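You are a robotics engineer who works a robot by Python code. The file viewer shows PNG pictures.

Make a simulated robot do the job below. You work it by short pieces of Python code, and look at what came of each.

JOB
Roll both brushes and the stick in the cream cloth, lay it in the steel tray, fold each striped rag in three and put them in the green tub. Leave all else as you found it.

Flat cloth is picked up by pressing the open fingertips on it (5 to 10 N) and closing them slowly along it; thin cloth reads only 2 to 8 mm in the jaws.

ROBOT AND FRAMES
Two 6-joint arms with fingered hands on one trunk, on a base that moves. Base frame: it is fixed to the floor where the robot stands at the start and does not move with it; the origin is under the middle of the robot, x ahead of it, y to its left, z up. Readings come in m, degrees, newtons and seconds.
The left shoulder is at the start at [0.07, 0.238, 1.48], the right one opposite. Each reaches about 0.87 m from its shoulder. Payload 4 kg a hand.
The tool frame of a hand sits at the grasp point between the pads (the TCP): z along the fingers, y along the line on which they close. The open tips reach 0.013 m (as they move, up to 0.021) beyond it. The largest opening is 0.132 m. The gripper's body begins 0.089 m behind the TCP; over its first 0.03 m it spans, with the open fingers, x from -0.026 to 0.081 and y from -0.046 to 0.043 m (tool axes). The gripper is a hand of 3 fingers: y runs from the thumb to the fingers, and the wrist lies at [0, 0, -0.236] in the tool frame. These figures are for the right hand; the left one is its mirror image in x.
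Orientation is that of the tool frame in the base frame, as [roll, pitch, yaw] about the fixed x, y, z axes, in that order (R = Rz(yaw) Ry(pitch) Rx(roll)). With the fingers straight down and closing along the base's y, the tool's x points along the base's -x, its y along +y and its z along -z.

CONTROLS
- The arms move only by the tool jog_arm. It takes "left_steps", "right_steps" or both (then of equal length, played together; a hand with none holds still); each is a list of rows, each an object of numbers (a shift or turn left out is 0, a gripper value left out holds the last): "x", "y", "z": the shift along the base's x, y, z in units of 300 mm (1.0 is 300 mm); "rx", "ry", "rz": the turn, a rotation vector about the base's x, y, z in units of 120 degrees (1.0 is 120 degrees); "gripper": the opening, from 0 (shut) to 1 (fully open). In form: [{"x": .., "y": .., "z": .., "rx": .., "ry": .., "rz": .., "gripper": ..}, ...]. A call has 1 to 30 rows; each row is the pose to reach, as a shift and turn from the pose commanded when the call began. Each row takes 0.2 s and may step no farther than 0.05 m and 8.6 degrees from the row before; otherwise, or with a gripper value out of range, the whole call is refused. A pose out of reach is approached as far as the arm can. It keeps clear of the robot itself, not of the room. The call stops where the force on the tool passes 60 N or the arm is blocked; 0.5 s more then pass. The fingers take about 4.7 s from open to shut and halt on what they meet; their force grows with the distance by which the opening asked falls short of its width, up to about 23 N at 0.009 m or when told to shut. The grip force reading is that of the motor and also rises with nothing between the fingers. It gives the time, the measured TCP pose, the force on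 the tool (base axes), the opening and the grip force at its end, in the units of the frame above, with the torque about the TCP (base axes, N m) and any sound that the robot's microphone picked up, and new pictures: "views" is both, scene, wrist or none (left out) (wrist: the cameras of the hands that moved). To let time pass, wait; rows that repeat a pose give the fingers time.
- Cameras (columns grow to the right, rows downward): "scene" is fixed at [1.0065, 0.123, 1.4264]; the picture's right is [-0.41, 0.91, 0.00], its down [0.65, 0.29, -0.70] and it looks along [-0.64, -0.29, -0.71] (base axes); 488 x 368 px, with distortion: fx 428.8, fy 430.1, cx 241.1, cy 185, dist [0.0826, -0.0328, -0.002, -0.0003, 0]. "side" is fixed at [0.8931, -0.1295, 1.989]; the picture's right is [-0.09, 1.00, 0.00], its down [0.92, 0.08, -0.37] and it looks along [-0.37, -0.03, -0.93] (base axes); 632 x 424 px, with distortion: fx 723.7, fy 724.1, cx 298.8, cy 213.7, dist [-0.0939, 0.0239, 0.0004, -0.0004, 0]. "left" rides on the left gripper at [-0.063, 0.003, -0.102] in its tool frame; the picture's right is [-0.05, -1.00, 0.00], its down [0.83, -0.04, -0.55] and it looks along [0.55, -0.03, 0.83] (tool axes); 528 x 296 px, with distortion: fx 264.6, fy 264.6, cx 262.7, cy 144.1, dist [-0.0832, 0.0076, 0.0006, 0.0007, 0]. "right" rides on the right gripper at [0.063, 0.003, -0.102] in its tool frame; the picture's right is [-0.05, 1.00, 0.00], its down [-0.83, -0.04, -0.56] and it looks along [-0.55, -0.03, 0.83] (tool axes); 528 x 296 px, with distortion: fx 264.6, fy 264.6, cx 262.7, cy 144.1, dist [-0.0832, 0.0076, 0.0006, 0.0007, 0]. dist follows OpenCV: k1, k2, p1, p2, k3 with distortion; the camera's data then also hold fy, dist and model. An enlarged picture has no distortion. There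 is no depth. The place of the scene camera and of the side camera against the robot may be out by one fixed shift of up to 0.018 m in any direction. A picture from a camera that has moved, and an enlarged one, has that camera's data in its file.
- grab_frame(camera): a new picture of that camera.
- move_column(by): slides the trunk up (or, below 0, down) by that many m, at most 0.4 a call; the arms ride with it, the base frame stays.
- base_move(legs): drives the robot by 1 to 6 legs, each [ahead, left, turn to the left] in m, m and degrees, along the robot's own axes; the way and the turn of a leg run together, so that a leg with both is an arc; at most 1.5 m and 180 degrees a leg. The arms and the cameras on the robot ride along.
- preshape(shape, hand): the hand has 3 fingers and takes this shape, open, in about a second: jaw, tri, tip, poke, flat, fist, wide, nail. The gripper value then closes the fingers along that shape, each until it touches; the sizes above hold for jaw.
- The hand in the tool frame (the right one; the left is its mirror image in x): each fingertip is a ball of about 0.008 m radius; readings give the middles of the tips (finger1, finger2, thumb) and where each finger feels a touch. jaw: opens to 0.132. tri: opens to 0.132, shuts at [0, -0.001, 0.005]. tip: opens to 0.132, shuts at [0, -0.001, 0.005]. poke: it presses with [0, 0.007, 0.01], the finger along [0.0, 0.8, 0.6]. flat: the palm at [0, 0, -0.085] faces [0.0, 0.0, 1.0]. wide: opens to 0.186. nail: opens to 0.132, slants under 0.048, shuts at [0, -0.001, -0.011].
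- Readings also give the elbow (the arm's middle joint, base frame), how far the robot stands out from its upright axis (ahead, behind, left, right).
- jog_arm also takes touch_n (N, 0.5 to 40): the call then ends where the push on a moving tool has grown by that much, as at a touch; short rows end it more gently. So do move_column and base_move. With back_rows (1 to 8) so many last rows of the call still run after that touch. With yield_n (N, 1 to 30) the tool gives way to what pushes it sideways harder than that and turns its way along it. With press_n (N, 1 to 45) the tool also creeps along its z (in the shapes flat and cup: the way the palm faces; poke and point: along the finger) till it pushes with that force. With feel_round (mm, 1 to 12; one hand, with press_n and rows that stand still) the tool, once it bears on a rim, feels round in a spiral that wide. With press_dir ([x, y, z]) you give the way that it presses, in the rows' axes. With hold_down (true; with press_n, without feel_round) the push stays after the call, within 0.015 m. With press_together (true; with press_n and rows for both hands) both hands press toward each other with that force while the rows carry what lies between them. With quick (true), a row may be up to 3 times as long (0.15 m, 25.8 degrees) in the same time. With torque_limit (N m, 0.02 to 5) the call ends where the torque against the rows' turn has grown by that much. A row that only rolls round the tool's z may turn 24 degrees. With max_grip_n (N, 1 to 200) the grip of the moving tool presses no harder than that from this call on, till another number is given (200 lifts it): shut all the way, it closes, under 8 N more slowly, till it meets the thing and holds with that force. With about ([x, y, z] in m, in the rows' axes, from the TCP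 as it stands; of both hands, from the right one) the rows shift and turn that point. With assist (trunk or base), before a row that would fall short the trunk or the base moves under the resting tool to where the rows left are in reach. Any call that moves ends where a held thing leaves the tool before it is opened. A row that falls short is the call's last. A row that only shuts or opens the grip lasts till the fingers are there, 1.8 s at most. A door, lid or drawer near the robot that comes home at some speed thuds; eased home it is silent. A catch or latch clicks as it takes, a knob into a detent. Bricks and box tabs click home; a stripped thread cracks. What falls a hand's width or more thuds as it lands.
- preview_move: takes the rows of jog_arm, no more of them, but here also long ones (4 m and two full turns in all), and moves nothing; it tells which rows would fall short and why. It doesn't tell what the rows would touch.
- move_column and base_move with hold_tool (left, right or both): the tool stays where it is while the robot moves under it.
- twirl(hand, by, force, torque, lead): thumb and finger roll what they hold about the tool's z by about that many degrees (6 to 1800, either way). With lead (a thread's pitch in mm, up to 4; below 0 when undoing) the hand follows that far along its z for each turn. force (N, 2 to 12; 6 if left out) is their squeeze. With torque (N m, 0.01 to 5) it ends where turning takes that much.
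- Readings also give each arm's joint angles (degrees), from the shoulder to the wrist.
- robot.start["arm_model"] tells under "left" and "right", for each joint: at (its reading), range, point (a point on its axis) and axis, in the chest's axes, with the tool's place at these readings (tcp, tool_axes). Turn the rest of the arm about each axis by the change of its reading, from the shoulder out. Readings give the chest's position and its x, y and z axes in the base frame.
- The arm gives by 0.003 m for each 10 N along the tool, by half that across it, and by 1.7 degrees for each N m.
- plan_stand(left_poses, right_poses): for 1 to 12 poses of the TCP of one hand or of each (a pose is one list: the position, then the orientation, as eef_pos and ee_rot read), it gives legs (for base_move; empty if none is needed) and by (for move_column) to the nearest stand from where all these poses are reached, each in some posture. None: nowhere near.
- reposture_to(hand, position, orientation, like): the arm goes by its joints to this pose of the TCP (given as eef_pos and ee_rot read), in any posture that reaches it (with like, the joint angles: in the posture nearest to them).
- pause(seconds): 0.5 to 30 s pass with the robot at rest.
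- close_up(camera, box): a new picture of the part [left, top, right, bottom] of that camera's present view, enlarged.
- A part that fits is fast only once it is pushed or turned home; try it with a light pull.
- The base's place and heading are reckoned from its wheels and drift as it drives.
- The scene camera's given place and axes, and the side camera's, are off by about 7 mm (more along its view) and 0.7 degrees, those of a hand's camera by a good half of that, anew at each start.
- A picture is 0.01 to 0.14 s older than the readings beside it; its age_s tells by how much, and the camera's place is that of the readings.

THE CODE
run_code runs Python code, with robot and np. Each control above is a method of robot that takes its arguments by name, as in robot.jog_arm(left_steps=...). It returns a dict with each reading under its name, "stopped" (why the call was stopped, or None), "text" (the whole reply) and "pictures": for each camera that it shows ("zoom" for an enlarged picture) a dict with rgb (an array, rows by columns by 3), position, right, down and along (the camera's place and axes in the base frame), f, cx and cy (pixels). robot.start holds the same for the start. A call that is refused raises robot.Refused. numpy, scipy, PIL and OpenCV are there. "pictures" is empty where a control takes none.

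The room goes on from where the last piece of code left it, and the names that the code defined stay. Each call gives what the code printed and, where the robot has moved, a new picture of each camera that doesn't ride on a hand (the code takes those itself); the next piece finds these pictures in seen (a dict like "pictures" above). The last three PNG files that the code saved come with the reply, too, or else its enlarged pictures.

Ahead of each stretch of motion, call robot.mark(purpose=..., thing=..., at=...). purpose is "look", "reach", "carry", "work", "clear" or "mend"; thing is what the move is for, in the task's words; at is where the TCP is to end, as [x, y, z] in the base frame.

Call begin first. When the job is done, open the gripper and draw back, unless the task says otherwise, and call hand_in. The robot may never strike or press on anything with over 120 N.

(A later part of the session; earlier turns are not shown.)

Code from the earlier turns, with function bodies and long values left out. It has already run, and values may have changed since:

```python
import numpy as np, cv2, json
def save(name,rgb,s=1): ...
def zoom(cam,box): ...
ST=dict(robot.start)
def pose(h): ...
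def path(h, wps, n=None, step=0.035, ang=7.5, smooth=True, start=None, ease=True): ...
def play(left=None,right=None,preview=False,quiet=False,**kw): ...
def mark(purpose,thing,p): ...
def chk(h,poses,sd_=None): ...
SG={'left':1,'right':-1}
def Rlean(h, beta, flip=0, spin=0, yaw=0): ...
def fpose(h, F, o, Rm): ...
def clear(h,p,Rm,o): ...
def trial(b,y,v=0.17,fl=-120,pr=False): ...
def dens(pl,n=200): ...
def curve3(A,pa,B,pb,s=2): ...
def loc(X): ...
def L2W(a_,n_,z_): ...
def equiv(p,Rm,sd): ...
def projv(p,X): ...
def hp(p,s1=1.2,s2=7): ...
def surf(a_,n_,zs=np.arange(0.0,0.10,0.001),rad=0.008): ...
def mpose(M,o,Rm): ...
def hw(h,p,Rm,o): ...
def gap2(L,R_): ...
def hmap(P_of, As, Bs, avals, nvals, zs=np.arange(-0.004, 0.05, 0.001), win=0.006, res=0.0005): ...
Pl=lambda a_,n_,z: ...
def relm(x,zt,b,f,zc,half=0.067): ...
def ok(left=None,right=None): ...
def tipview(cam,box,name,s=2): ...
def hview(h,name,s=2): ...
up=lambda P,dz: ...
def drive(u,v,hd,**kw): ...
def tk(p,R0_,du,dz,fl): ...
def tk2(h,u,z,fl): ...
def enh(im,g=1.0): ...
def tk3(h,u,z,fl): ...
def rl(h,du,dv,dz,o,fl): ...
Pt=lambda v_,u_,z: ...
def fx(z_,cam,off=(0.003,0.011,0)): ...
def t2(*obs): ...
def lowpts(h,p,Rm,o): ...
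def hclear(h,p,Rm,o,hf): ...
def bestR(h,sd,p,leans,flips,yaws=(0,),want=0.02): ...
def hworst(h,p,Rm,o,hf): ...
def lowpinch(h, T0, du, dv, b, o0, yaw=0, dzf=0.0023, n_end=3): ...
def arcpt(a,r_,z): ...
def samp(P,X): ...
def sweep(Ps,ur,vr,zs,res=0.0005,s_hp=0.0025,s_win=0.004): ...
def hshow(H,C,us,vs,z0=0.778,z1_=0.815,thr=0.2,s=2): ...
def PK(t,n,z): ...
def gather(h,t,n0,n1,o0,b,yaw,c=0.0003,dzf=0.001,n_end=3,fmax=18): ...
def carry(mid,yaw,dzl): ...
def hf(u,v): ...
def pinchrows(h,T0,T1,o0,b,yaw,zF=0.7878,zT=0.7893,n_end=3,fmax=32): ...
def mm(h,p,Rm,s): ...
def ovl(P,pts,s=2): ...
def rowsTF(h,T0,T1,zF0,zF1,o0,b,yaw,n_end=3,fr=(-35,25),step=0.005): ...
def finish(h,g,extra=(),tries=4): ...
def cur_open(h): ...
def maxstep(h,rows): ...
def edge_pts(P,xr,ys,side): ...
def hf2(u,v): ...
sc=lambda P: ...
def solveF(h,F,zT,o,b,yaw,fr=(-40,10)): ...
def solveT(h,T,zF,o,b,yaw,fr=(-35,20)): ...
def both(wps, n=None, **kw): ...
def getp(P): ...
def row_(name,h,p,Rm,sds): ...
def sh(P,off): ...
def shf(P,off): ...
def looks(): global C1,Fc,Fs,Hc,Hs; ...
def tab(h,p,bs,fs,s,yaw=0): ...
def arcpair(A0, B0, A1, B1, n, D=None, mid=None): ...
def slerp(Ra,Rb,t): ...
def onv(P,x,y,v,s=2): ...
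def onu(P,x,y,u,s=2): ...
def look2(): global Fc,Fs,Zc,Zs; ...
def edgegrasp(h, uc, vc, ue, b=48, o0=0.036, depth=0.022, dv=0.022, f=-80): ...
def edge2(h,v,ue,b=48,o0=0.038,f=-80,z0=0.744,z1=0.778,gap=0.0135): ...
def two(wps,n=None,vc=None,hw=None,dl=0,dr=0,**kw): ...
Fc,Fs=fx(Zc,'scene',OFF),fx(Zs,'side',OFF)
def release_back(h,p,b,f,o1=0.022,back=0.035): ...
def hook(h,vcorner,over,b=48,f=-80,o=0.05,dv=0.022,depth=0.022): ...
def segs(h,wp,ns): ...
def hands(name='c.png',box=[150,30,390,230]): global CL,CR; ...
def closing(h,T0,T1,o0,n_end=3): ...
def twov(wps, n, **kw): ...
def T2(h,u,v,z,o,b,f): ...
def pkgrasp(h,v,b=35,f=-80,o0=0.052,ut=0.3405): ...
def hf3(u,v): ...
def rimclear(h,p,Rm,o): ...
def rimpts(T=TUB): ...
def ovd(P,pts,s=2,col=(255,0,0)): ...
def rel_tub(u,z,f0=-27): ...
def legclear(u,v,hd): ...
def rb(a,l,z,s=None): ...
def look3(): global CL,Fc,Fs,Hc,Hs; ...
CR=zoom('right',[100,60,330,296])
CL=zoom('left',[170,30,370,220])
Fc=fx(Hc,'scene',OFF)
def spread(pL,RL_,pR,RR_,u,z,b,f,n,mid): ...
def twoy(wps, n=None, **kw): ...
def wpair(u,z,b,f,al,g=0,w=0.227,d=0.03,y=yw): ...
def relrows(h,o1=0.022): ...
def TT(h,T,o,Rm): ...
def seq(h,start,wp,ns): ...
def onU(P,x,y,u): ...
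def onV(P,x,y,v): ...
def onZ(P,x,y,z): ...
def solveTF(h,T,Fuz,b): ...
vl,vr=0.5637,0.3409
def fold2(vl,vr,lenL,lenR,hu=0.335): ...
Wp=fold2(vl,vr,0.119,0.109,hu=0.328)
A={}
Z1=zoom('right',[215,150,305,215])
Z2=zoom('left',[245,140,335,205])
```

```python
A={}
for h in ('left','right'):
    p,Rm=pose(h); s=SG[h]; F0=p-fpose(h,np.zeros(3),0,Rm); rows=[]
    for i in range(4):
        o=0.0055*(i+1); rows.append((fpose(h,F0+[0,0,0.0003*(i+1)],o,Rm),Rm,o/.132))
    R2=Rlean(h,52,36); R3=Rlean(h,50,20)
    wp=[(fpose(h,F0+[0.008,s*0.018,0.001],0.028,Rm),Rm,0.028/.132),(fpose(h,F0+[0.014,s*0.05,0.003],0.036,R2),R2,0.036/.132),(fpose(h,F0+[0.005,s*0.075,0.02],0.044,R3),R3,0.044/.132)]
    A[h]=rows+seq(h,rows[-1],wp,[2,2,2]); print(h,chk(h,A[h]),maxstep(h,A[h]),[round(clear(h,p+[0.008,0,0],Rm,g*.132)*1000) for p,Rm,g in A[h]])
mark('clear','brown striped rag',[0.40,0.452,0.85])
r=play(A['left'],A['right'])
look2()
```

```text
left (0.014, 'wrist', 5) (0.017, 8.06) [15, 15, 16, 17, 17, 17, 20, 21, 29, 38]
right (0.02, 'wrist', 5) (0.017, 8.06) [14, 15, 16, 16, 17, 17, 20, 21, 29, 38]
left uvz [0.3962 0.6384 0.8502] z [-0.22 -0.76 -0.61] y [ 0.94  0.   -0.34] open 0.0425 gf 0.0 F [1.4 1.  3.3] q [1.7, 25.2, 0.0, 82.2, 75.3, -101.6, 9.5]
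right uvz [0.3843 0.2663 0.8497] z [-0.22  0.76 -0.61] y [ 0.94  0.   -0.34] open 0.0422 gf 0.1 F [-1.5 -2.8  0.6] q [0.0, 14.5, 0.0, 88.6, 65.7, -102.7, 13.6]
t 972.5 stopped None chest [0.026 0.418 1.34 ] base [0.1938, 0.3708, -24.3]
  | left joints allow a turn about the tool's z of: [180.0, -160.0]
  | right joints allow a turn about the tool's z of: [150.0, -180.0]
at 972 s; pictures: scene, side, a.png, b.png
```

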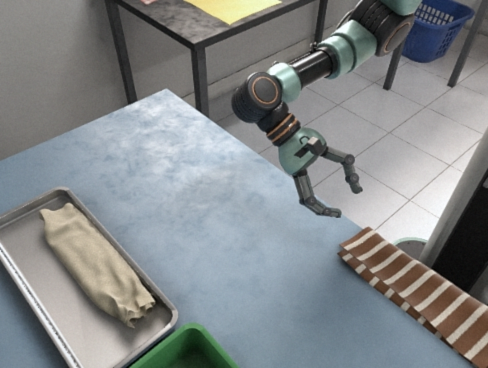

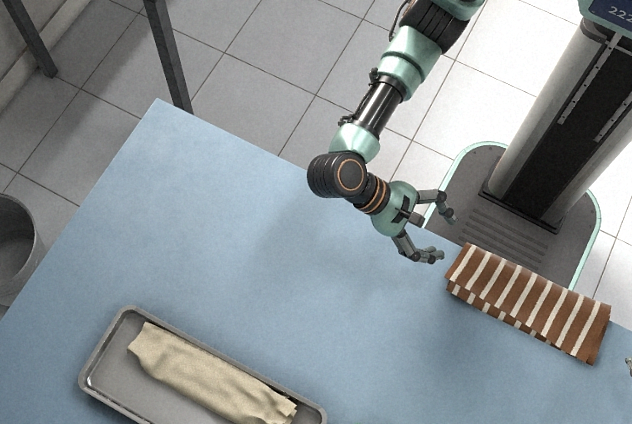

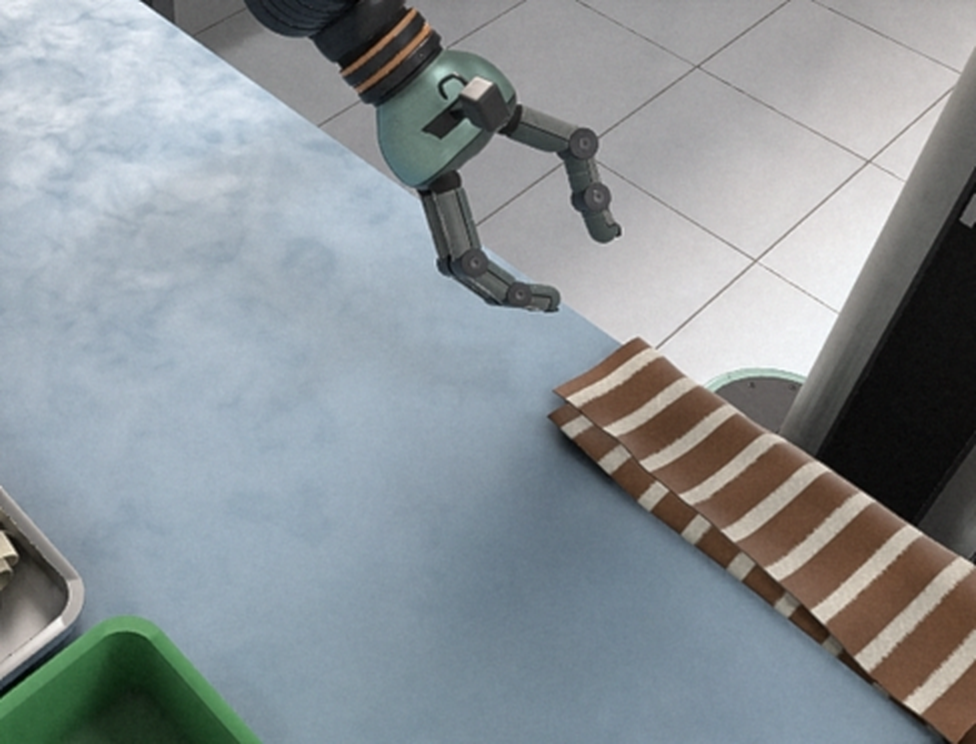

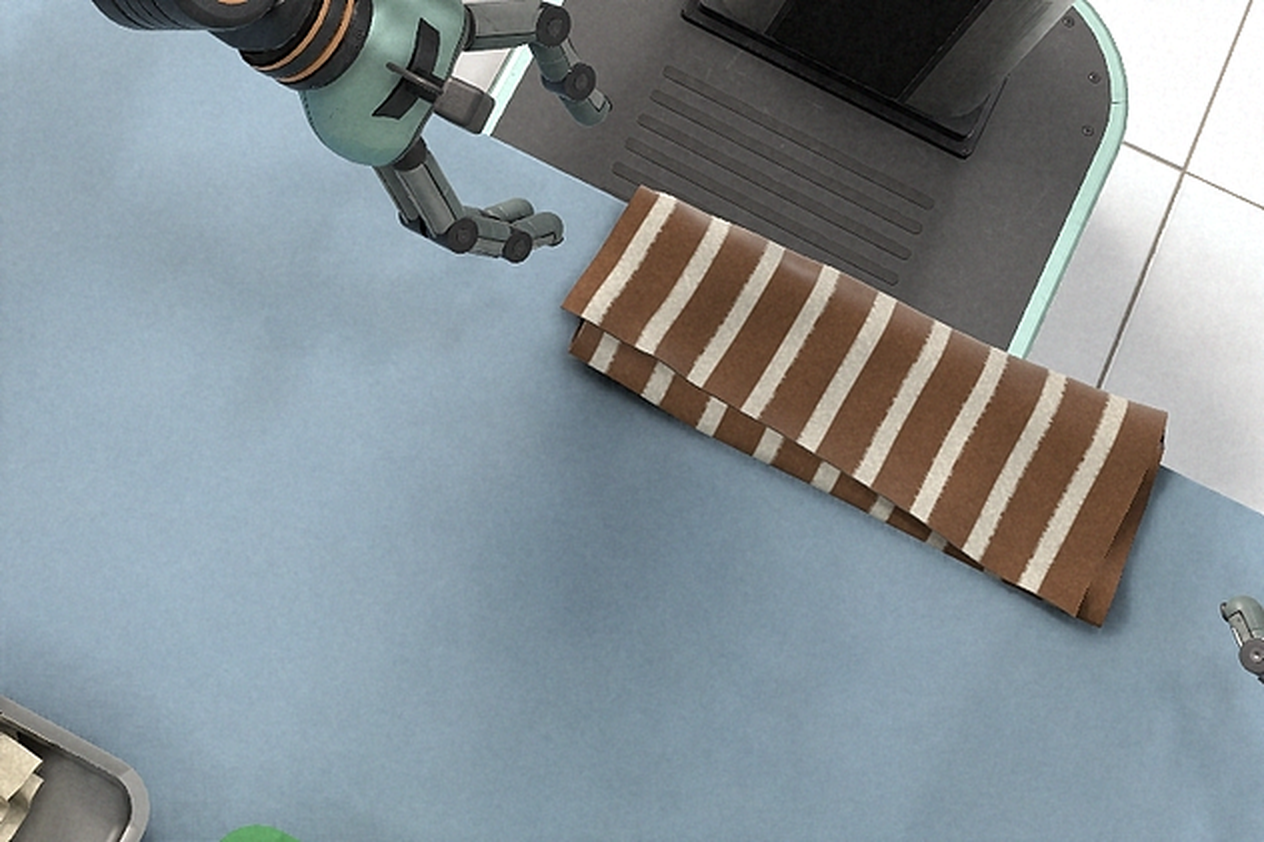

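```python
VC=0.451
A={}
for h in ('left','right'):
    s=SG[h]; cur=pose(h)+(0.043/.132,)
    wp=[(np.array([0.345,VC+s*0.165,0.865]),Rlean(h,48,-12),0.056/.132),(np.array([0.305,VC+s*0.125,0.83]),Rlean(h,42,-50),0.056/.132),T2(h,0.305,VC+s*0.097,0.74,0.056,36,-80)]
    A[h]=path(h,wp,15); print(h,chk(h,A[h]),maxstep(h,A[h]),[round(clear(h,p+[0.011,0,0],Rm,g*.132)*1000) for p,Rm,g in A[h]])
mark('reach','brown striped rag',[0.31,0.451,0.777])
r=play(A['left'],A['right'])
hands(box=[100,30,430,296])
```

```text
left (0.039, 'ring', 5) (0.0139, 7.22) [41, 48, 55, 63, 69, 68, 63, 60, 58, 57, 52, 47, 40, 34, 30]
right (0.027, 'abd', 14) (0.0139, 7.21) [40, 47, 55, 63, 69, 68, 63, 60, 58, 57, 52, 47, 40, 34, 30]
left uvz [0.3082 0.5493 0.7771] z [ 0.8  -0.59 -0.14] y [ 0.18 -0.    0.98] open 0.0546 gf 0.0 F [ 2.4 -0.3  2.9] q [-36.6, 4.8, 0.0, 78.5, 135.0, -50.9, -142.6]
right uvz [0.3092 0.3515 0.7772] z [ 0.79  0.59 -0.14] y [ 0.17 -0.    0.99] open 0.0546 gf 0.2 F [-2.1 -0.8 -0.8] q [-35.7, -4.6, 0.0, 78.0, 125.4, -50.1, -143.1]
t 975.8 stopped None chest [0.026 0.417 1.34 ] base [0.1939, 0.3708, -24.3]
  | left joints allow a turn about the tool's z of: [30.0, -310.0]
  | right joints allow a turn about the tool's z of: [310.0, -30.0]
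at 976 s; pictures: scene, side, c.png
```

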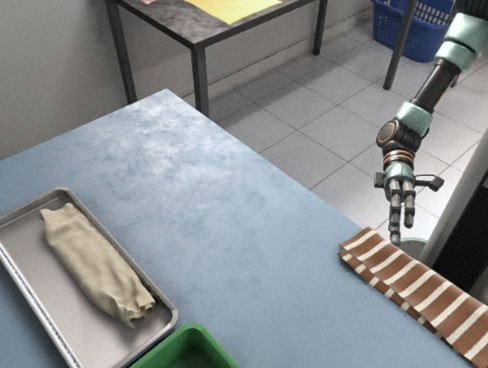

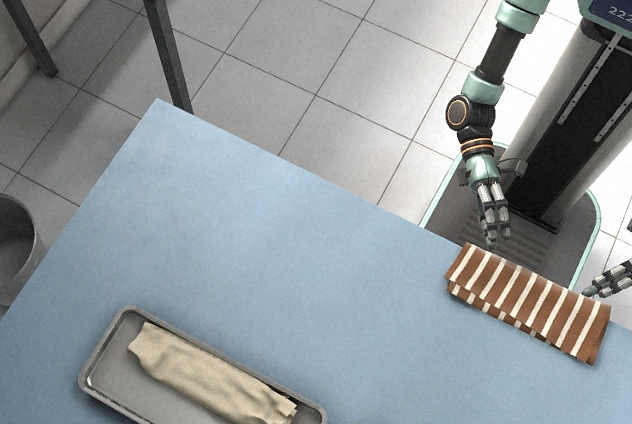

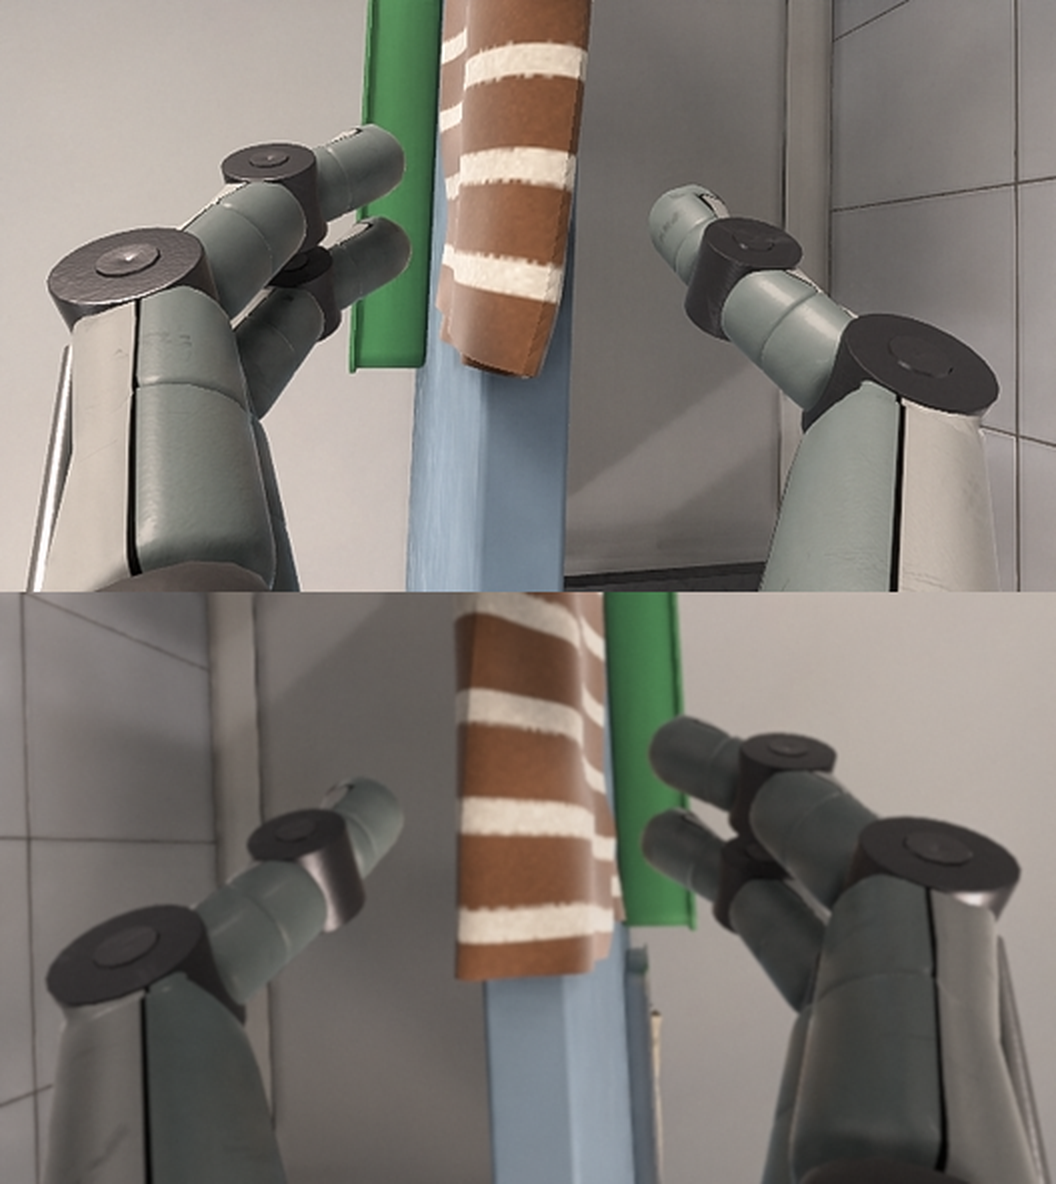

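```python
for u in (0.33,0.34): print(u,'L',[onU(CL,x,y,u).tolist() for x,y in [(540,375),(562,280),(578,160)]],'R',[onU(CR,x,y-592,u).tolist() for x,y in [(456,978),(457,820),(456,700)]])
print('slab L',onU(CL,481,450,0.351),onU(CL,568,450,0.351),'R',onU(CR,565,1050-592,0.356),onU(CR,488,1050-592,0.356))
look2()
print(t2((CL,535,378),(Fs,1167,413)))
Z1=zoom('right',[215,150,325,225]); Z2=zoom('left',[205,150,315,215])
save('a.png',Z1['rgb'],2); save('b.png',Z2['rgb'],2)
```

```text
0.33 L [[0.33, 0.5845, 0.7663], [0.33, 0.5599, 0.7614], [0.33, 0.5281, 0.7583]] R [[0.33, 0.3146, 0.753], [0.33, 0.3556, 0.755], [0.33, 0.3874, 0.756]]
0.34 L [[0.34, 0.5863, 0.7638], [0.34, 0.56, 0.7586], [0.34, 0.5259, 0.7552]] R [[0.34, 0.3126, 0.7495], [0.34, 0.3566, 0.7517], [0.34, 0.3906, 0.7528]]
slab L [0.351  0.6098 0.7777] [0.351  0.6104 0.7516] R [0.356  0.2882 0.7768] [0.356  0.2878 0.7533]
(array([0.3271, 0.5862, 0.7688]), array([0.0016, 0.0016]))
at 976 s; pictures: a.png, b.png
```

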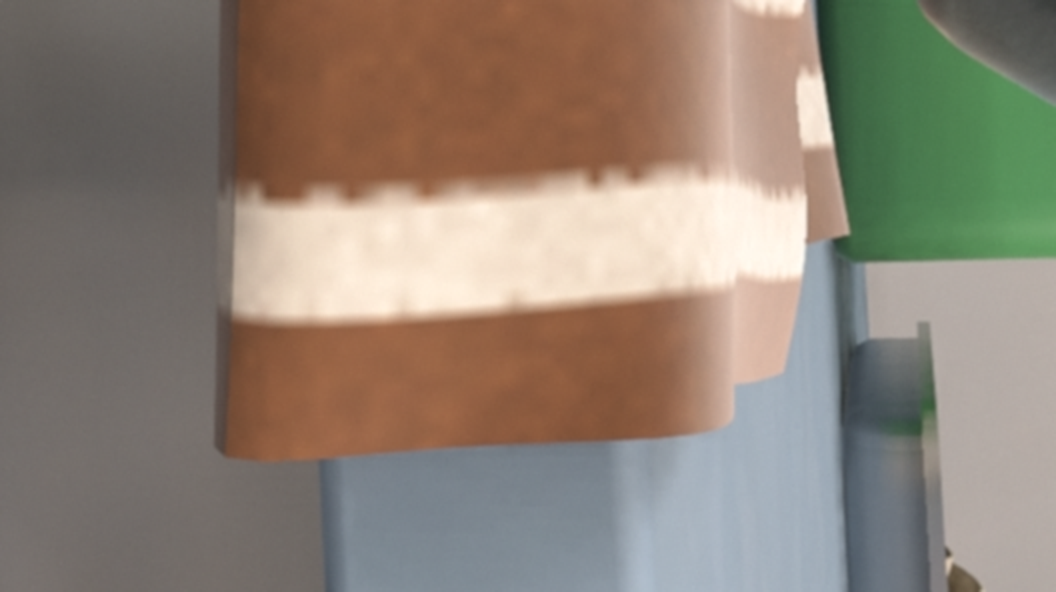

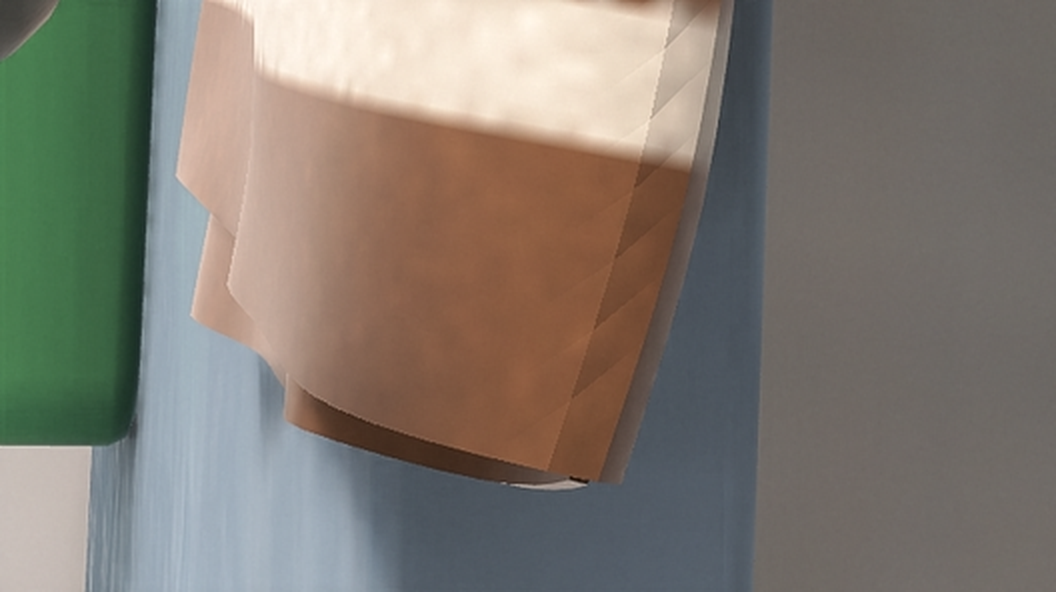

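```python
def pk2(h,v,ue,zb,ut,b=35,f=-80,o0=0.056):
    z0=min(zb-0.0145,0.7375) if zb<0.756 else zb-0.017
    s=SG[h]; uu=ue-0.004 if z0<0.739 else ue-0.011
    wp=[T2(h,0.33,v+s*0.003,z0,o0,b,f),T2(h,uu,v,z0,o0,b,f),T2(h,ue-0.0115,v,0.7435 if z0<0.739 else z0+0.003,o0-0.004,b,f),T2(h,ue-0.0145,v,0.752,o0-0.012,b,f),T2(h,ut,v,0.762,o0-0.022,b,f)]
    A=seq(h,pose(h)+(o0/.132,),wp,[2,3,2,2,2]); o1=o0-0.022
    B=[T2(h,ut,v,0.762+0.017*min(1,(i+1)/5),max(0,o1-0.0056*(i+1)),b,f) for i in range(9)]
    return A,B
AL,BL=pk2('left',VC+0.09,0.351,0.759,0.337); AR,BR=pk2('right',VC-0.09,0.356,0.752,0.340)
for h,A_,du in (('left',AL+BL,0.010),('right',AR+BR,0.005)): print(h,chk(h,A_),maxstep(h,A_),[round(clear(h,p+[du,0,0],Rm,g*.132)*1000,1) for p,Rm,g in A_])
mark('reach','brown striped rag',[0.338,0.451,0.788])
r=play(AL,AR); print([l for l in r['text'].split('\n') if 'touch' in l])
hands()
```

```text
left (0.081, 'abd', 4) (0.0126, 0.56) [23.7, 11.3, 8.2, 5.2, 2.2, 1.7, 1.4, 2.2, 3.7, 3.4, 3.2, 3.2, 3.2, 3.2, 3.2, 3.2, 3.2, 3.2, 3.2, 3.2]
right (0.014, 'abd', 13) (0.0123, 0.63) [24.8, 17.6, 11.1, 5.3, 1.4, 0.7, 1.9, 2.3, 3.7, 4.4, 5.2, 5.2, 5.2, 5.2, 5.2, 5.2, 5.2, 5.2, 5.2, 5.2]
left uvz [0.3383 0.544  0.7884] z [ 0.8  -0.58 -0.14] y [0.18 0.   0.98] open 0.0332 gf 0.0 F [ 2.6 -0.4  2.9] q [-34.9, 3.9, 0.0, 81.5, 131.9, -47.2, -138.5]
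right uvz [0.3409 0.3595 0.788 ] z [ 0.8   0.58 -0.15] y [0.18 0.   0.98] open 0.0329 gf 0.1 F [-2.3 -1.  -1. ] q [-34.0, -6.4, 0.0, 81.1, 120.9, -46.0, -138.5]
t 978.5 stopped None chest [0.025 0.418 1.34 ] base [0.1939, 0.3708, -24.3]
  | left joints allow a turn about the tool's z of: [30.0, -310.0]
  | right joints allow a turn about the tool's z of: [310.0, -30.0]
[]
at 979 s; pictures: scene, side, c.png
```

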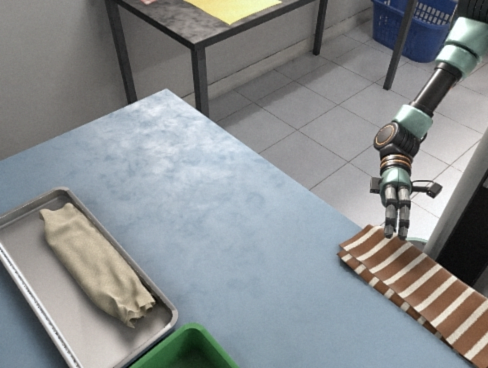

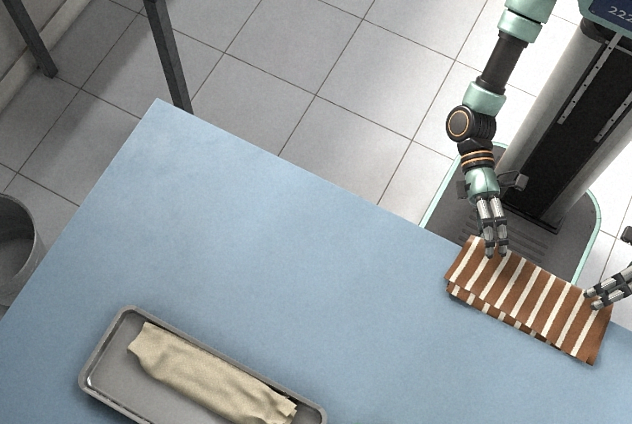

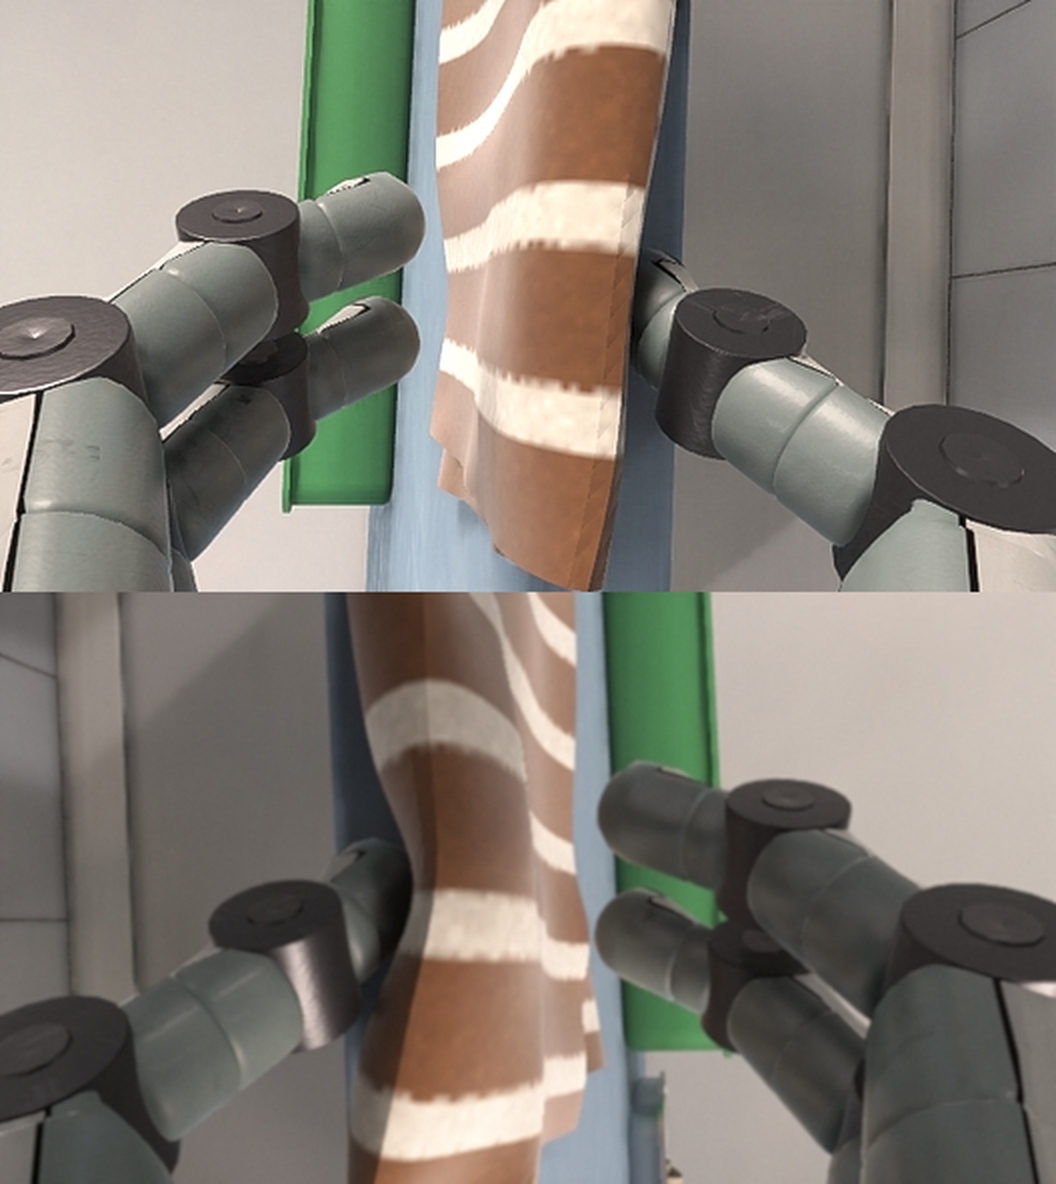

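```python
r=play(BL,BR); print([l for l in r['text'].split('\n') if 'touch' in l])
look2(); hands()
```

```text
left uvz [0.3359 0.5429 0.7889] z [ 0.81 -0.57 -0.14] y [ 0.17 -0.    0.98] open 0.0077 gf 16.2 F [ 2.5 -0.5  3. ] q [-35.5, 3.4, 0.0, 82.0, 132.2, -46.7, -139.3]
right uvz [0.3378 0.3585 0.7887] z [ 0.81  0.57 -0.15] y [0.18 0.   0.98] open 0.0056 gf 16.1 F [-2.1 -0.6 -0.2] q [-34.6, -6.5, 0.0, 81.3, 121.7, -46.0, -139.3]
t 982.8 stopped None chest [0.025 0.418 1.34 ] base [0.1939, 0.3708, -24.3]
  | left joints allow a turn about the tool's z of: [30.0, -310.0]
  | right joints allow a turn about the tool's z of: [310.0, -30.0]
[]
at 983 s; pictures: scene, side, a.png, b.png, c.png
```

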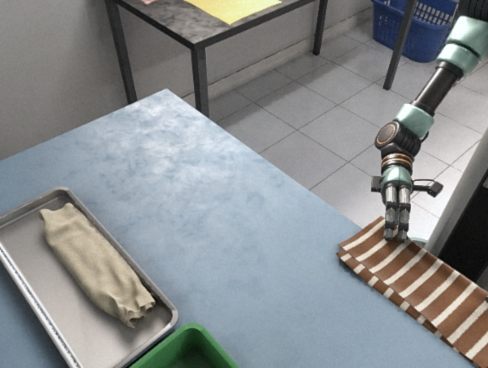

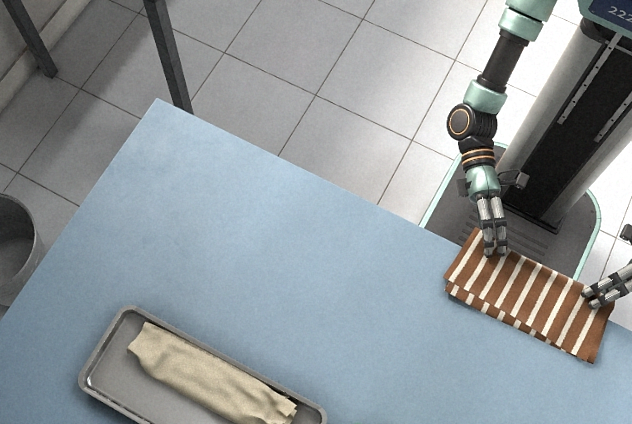

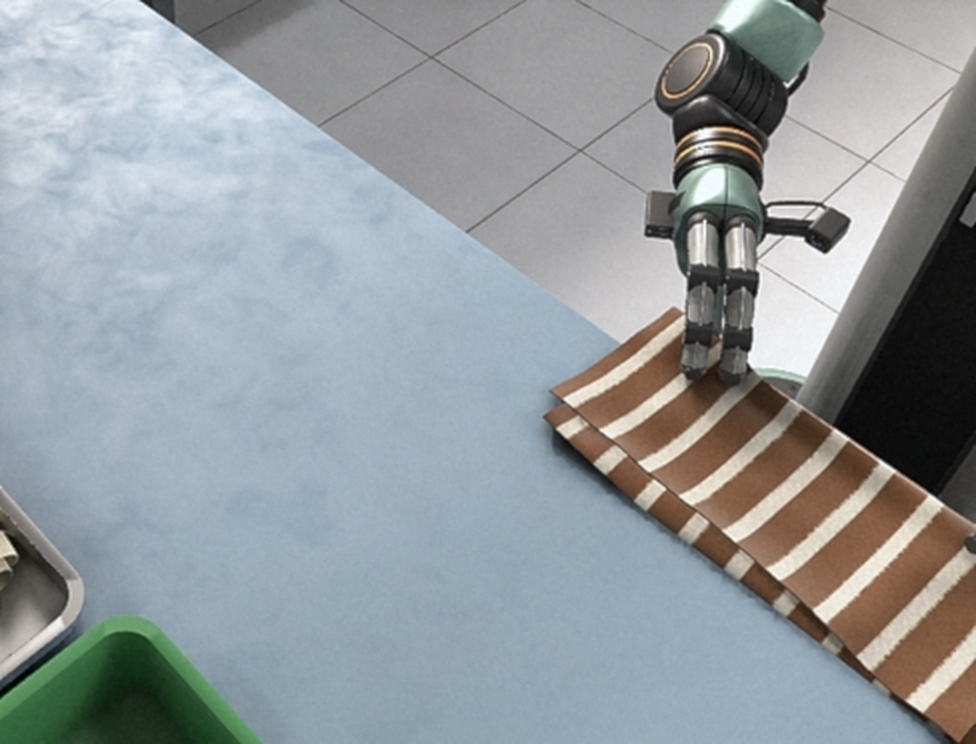

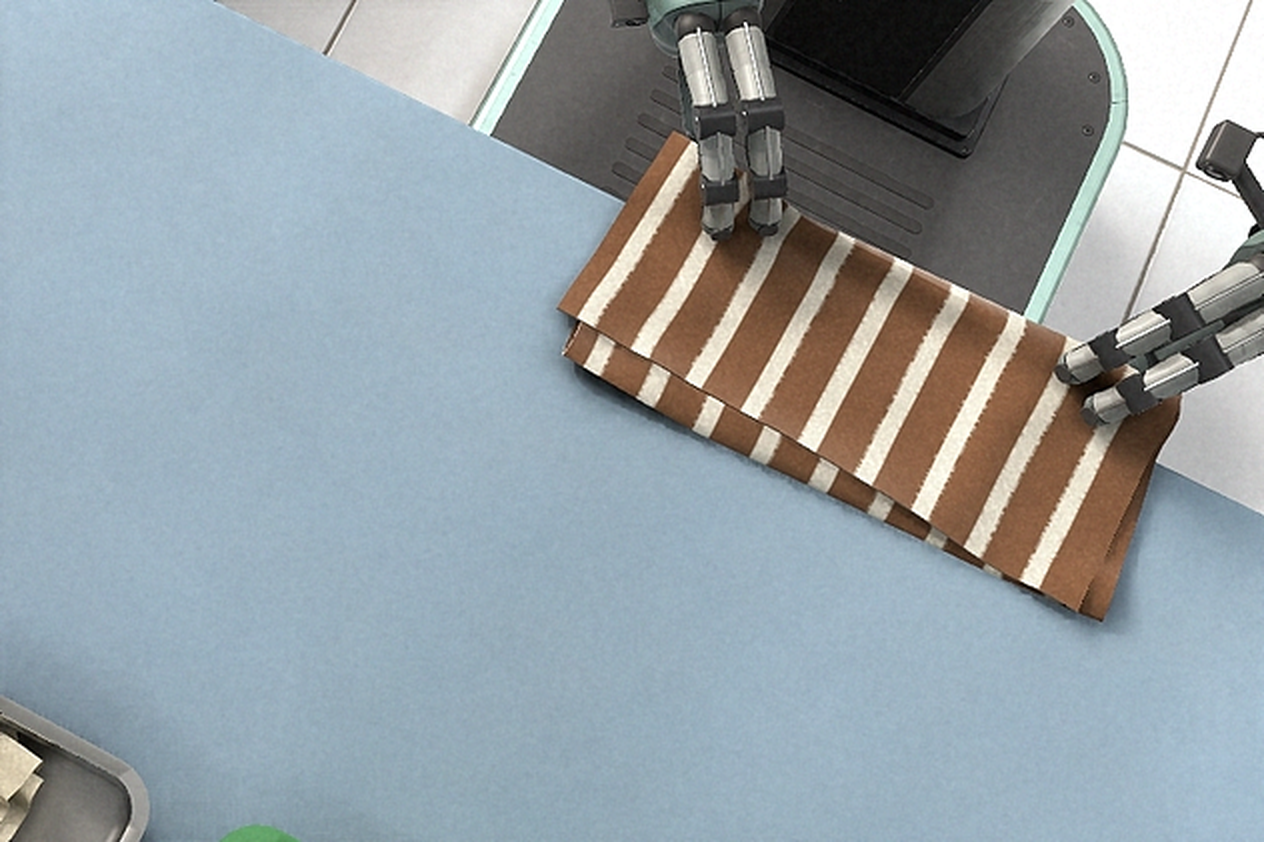

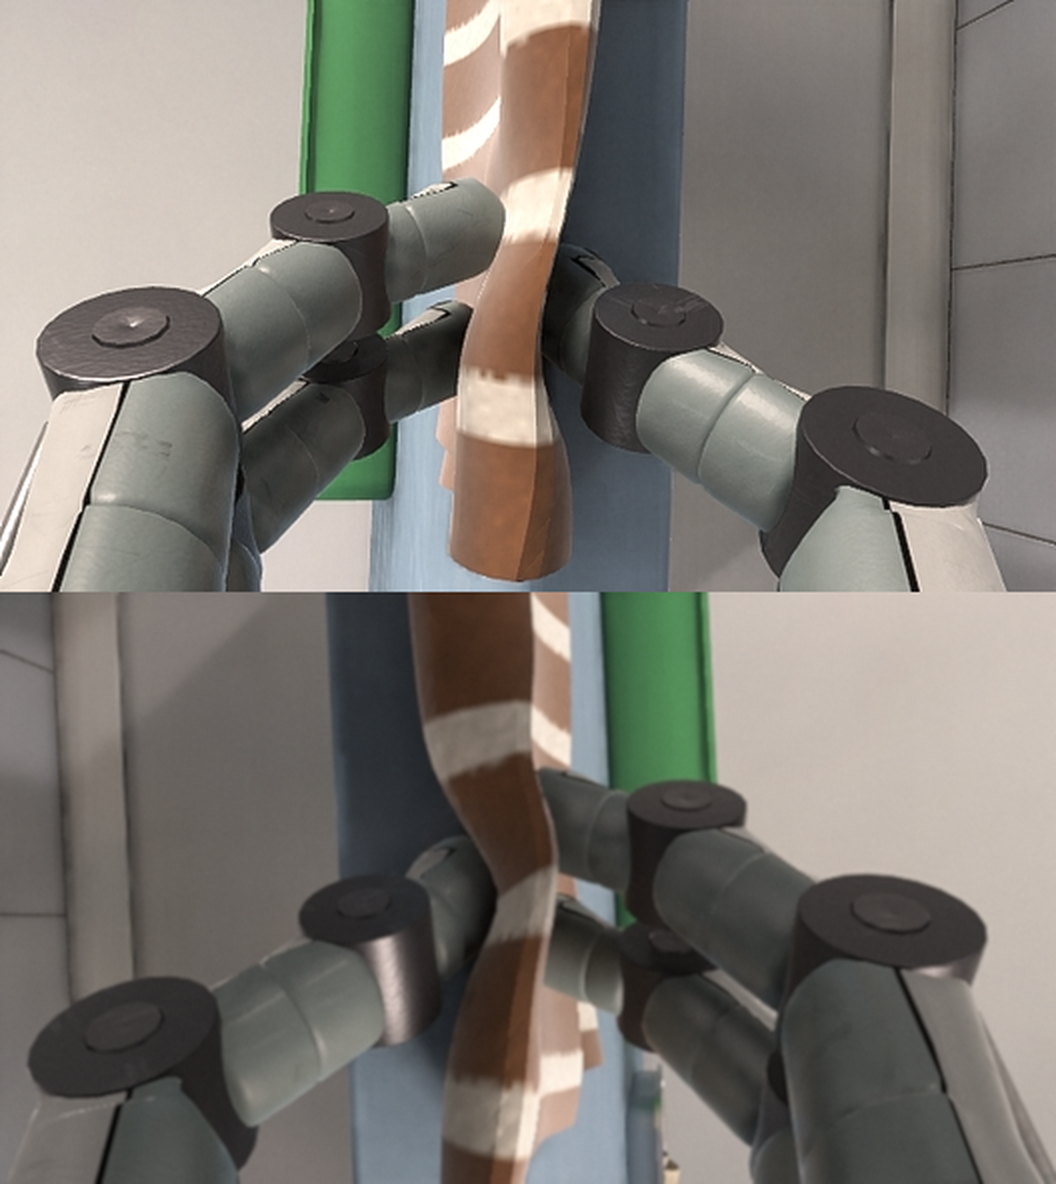

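```python
VC=0.451; HW=0.0922
mark('carry','brown striped rag',[0.50,0.451,0.99])
L,R=two([(0.334,0.80,35,-80,0),(0.338,0.86,38,-78,0),(0.39,0.94,42,-72,0),(0.50,0.99,42,-66,0)],13)
print(chk('left',L),chk('right',R))
r=play(L,R)
hands(box=[100,0,430,296])
ok_=ST['left_grasp_force']>6 and ST['right_grasp_force']>6
```

```text
(0.039, 'ring', 9) (0.009, 'abd', 9)
left uvz [0.4988 0.543  0.9902] z [ 0.68 -0.67 -0.3 ] y [0.41 0.   0.91] open 0.0074 gf 15.8 F [ 2.4 -0.5  3. ] q [-19.5, 15.1, 0.0, 120.0, 67.6, -45.0, -39.1]
right uvz [0.5012 0.3589 0.9896] z [ 0.68  0.67 -0.3 ] y [ 0.4  -0.    0.92] open 0.0056 gf 15.7 F [-2.  -0.6 -0.7] q [-17.7, -7.0, 0.0, 119.3, 53.0, -56.1, -46.2]
t 986.6 stopped None chest [0.027 0.418 1.34 ] base [0.1939, 0.3708, -24.3]
  | left joints allow a turn about the tool's z of: [130.0, -210.0]
  | right joints allow a turn about the tool's z of: [210.0, -120.0]
at 987 s; pictures: scene, side, c.png
```

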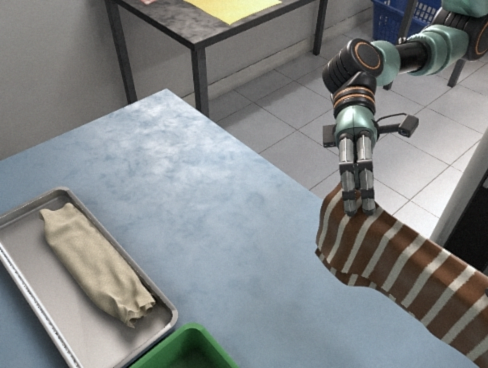

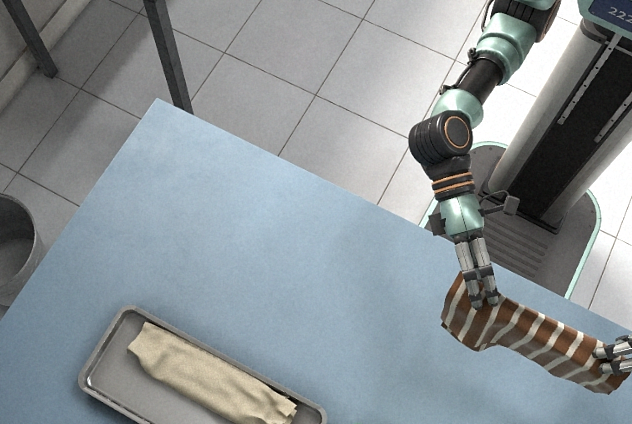

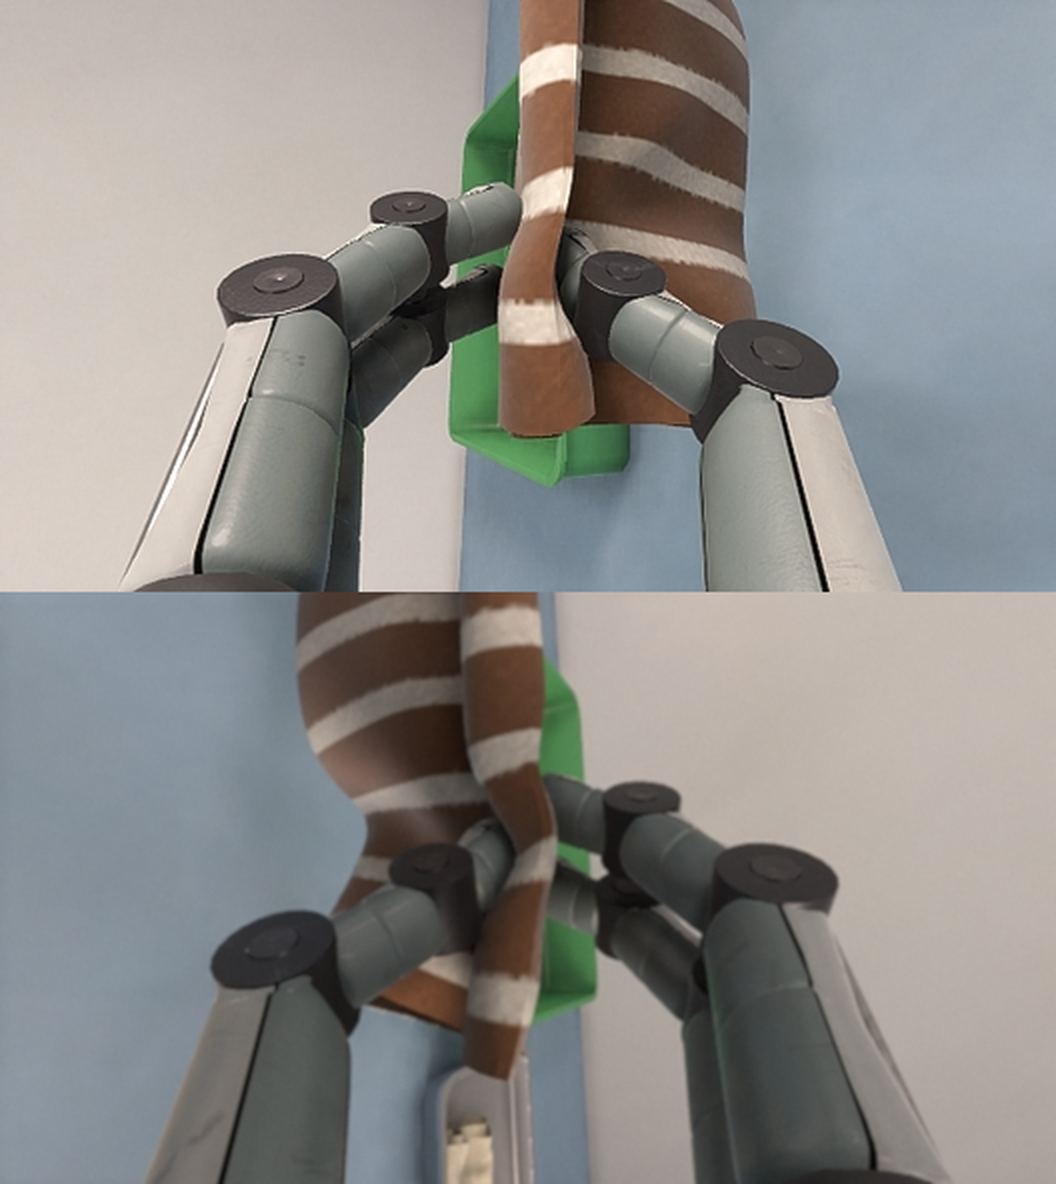

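```python
mark('carry','brown striped rag',[0.70,0.50,0.99])
r=drive(0.222,0.468,0)
VC=0.468
mark('carry','brown striped rag',[0.895,0.468,0.95])
L,R=two([(0.79,0.99,37,-54,0),(0.87,0.98,32,-43,0),(0.895,0.952,29,-38,0)],10)
print(chk('left',L),chk('right',R),maxstep('left',L))
r=play(L,R)
TL=zoom('left',[0,0,528,296]); TR=zoom('right',[0,0,528,296])
save('a.png',ovd(TL,rimpts())); save('b.png',ovd(TR,rimpts()))
```

```text
left uvz [0.6954 0.6036 0.989 ] z [ 0.69 -0.66 -0.3 ] y [0.41 0.01 0.91] open 0.0074 gf 16.5 F [ 2.4 -0.7  2.8] q [-19.4, 15.1, 0.0, 119.9, 67.6, -45.1, -39.2]
right uvz [0.7003 0.4194 0.9888] z [ 0.67  0.68 -0.3 ] y [0.41 0.01 0.91] open 0.0056 gf 15.7 F [-1.7 -0.7 -0.2] q [-17.6, -7.0, 0.0, 119.2, 53.0, -56.1, -46.2]
t 988.8 stopped None chest [0.225 0.471 1.34 ] base [0.3882, 0.3387, -23.0]
(0.033, 'abd', 6) (0.027, 'abd', 0) (0.0247, 3.84)
left uvz [0.8937 0.5593 0.9527] z [ 0.54 -0.48 -0.69] y [0.79 0.   0.62] open 0.0065 gf 15.9 F [ 1.3 -0.1  2.2] q [24.4, -5.3, 0.0, 81.0, 25.5, -69.9, -10.9]
right uvz [0.8936 0.3754 0.9532] z [ 0.54  0.48 -0.69] y [0.79 0.   0.62] open 0.0056 gf 16.3 F [-1.4  0.  -1. ] q [24.1, -3.7, 0.0, 81.8, 26.9, -70.2, -10.6]
t 991.9 stopped None chest [0.226 0.47  1.34 ] base [0.3883, 0.3387, -23.0]
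  | left joints allow a turn about the tool's z of: [160.0, -180.0]
  | right joints allow a turn about the tool's z of: [180.0, -160.0]
at 992 s; pictures: scene, side, a.png, b.png
```

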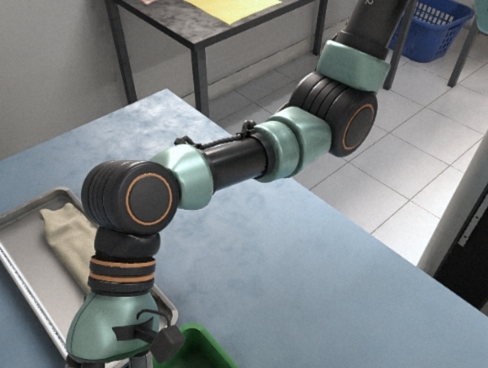

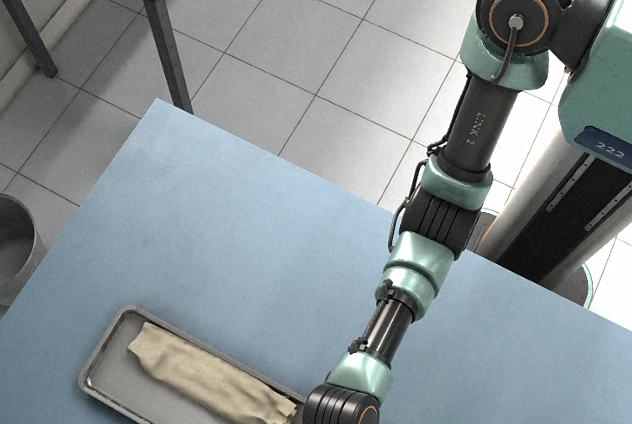

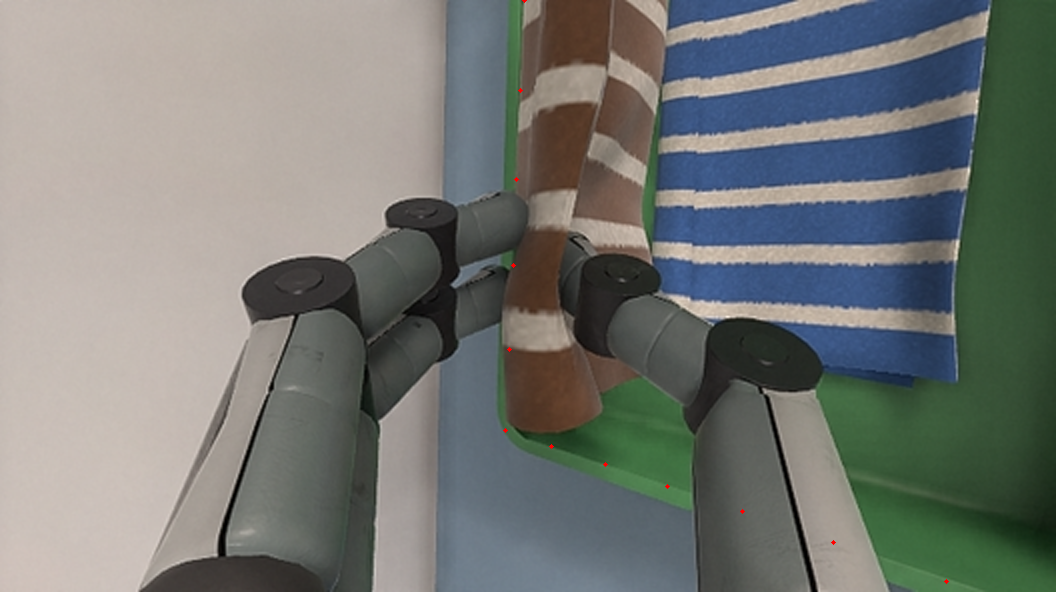

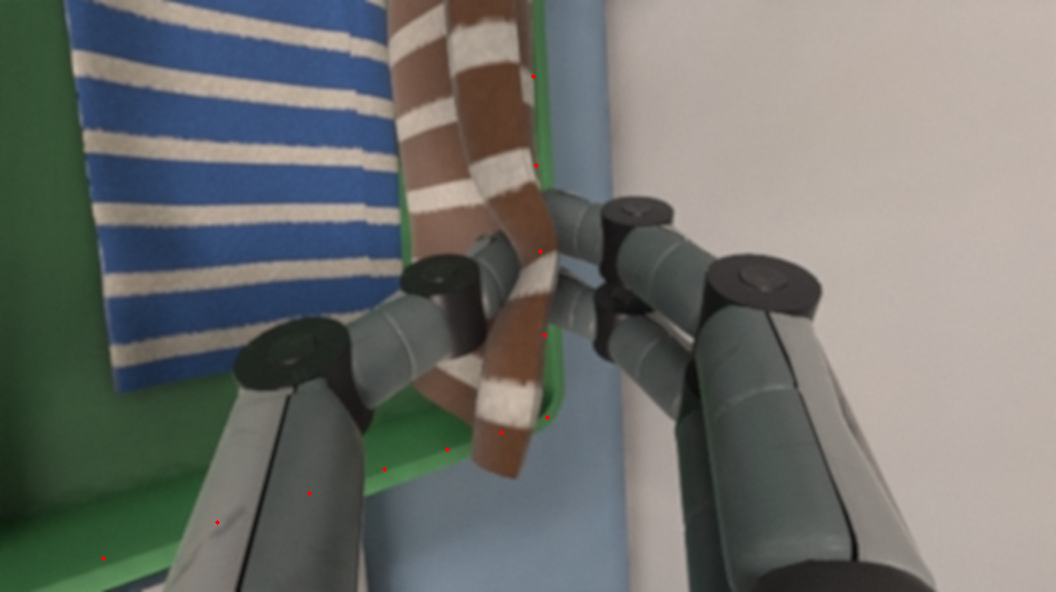

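```python
mark('carry','brown striped rag',[0.84,0.468,0.822])
wps=[(0.917,0.922,29,-37,0),(0.912,0.898,28,-35,0),(0.886,0.868,27,-33,0),(0.859,0.839,26,-31,0),(0.84,0.822,25,-30,0)]
L,R=two(wps,11)
print(chk('left',L),chk('right',R),maxstep('left',L),[rimclear('left',p,Rm,0.007) for p,Rm,g in L[-3:]],[rimclear('right',p,Rm,0.007) for p,Rm,g in R[-3:]])
r=play(L,R)
TL=zoom('left',[0,0,528,296]); TR=zoom('right',[0,0,528,296])
save('a.png',TL['rgb'],2); save('b.png',TR['rgb'],2)
```

```text
(0.017, 'abd', 10) (0.031, 'abd', 10) (0.0168, 1.53) [(40, 32), (31, 21), (25, 15)] [(39, 32), (30, 22), (24, 15)]
left uvz [0.8397 0.5604 0.822 ] z [ 0.45 -0.42 -0.78] y [0.87 0.   0.5 ] open 0.0065 gf 16.1 F [ 0.8 -0.4  2. ] q [17.4, -6.3, 0.0, 71.3, 21.9, -61.0, -12.6]
right uvz [0.8394 0.3763 0.8223] z [ 0.45  0.42 -0.79] y [0.87 0.   0.5 ] open 0.0056 gf 16.6 F [-1.3  0.6 -0.7] q [17.0, -5.3, 0.0, 72.2, 22.6, -61.5, -12.5]
t 995.0 stopped None chest [0.226 0.47  1.34 ] base [0.3883, 0.3387, -23.0]
  | left joints allow a turn about the tool's z of: [160.0, -180.0]
  | right joints allow a turn about the tool's z of: [180.0, -160.0]
at 995 s; pictures: scene, side, a.png, b.png
```

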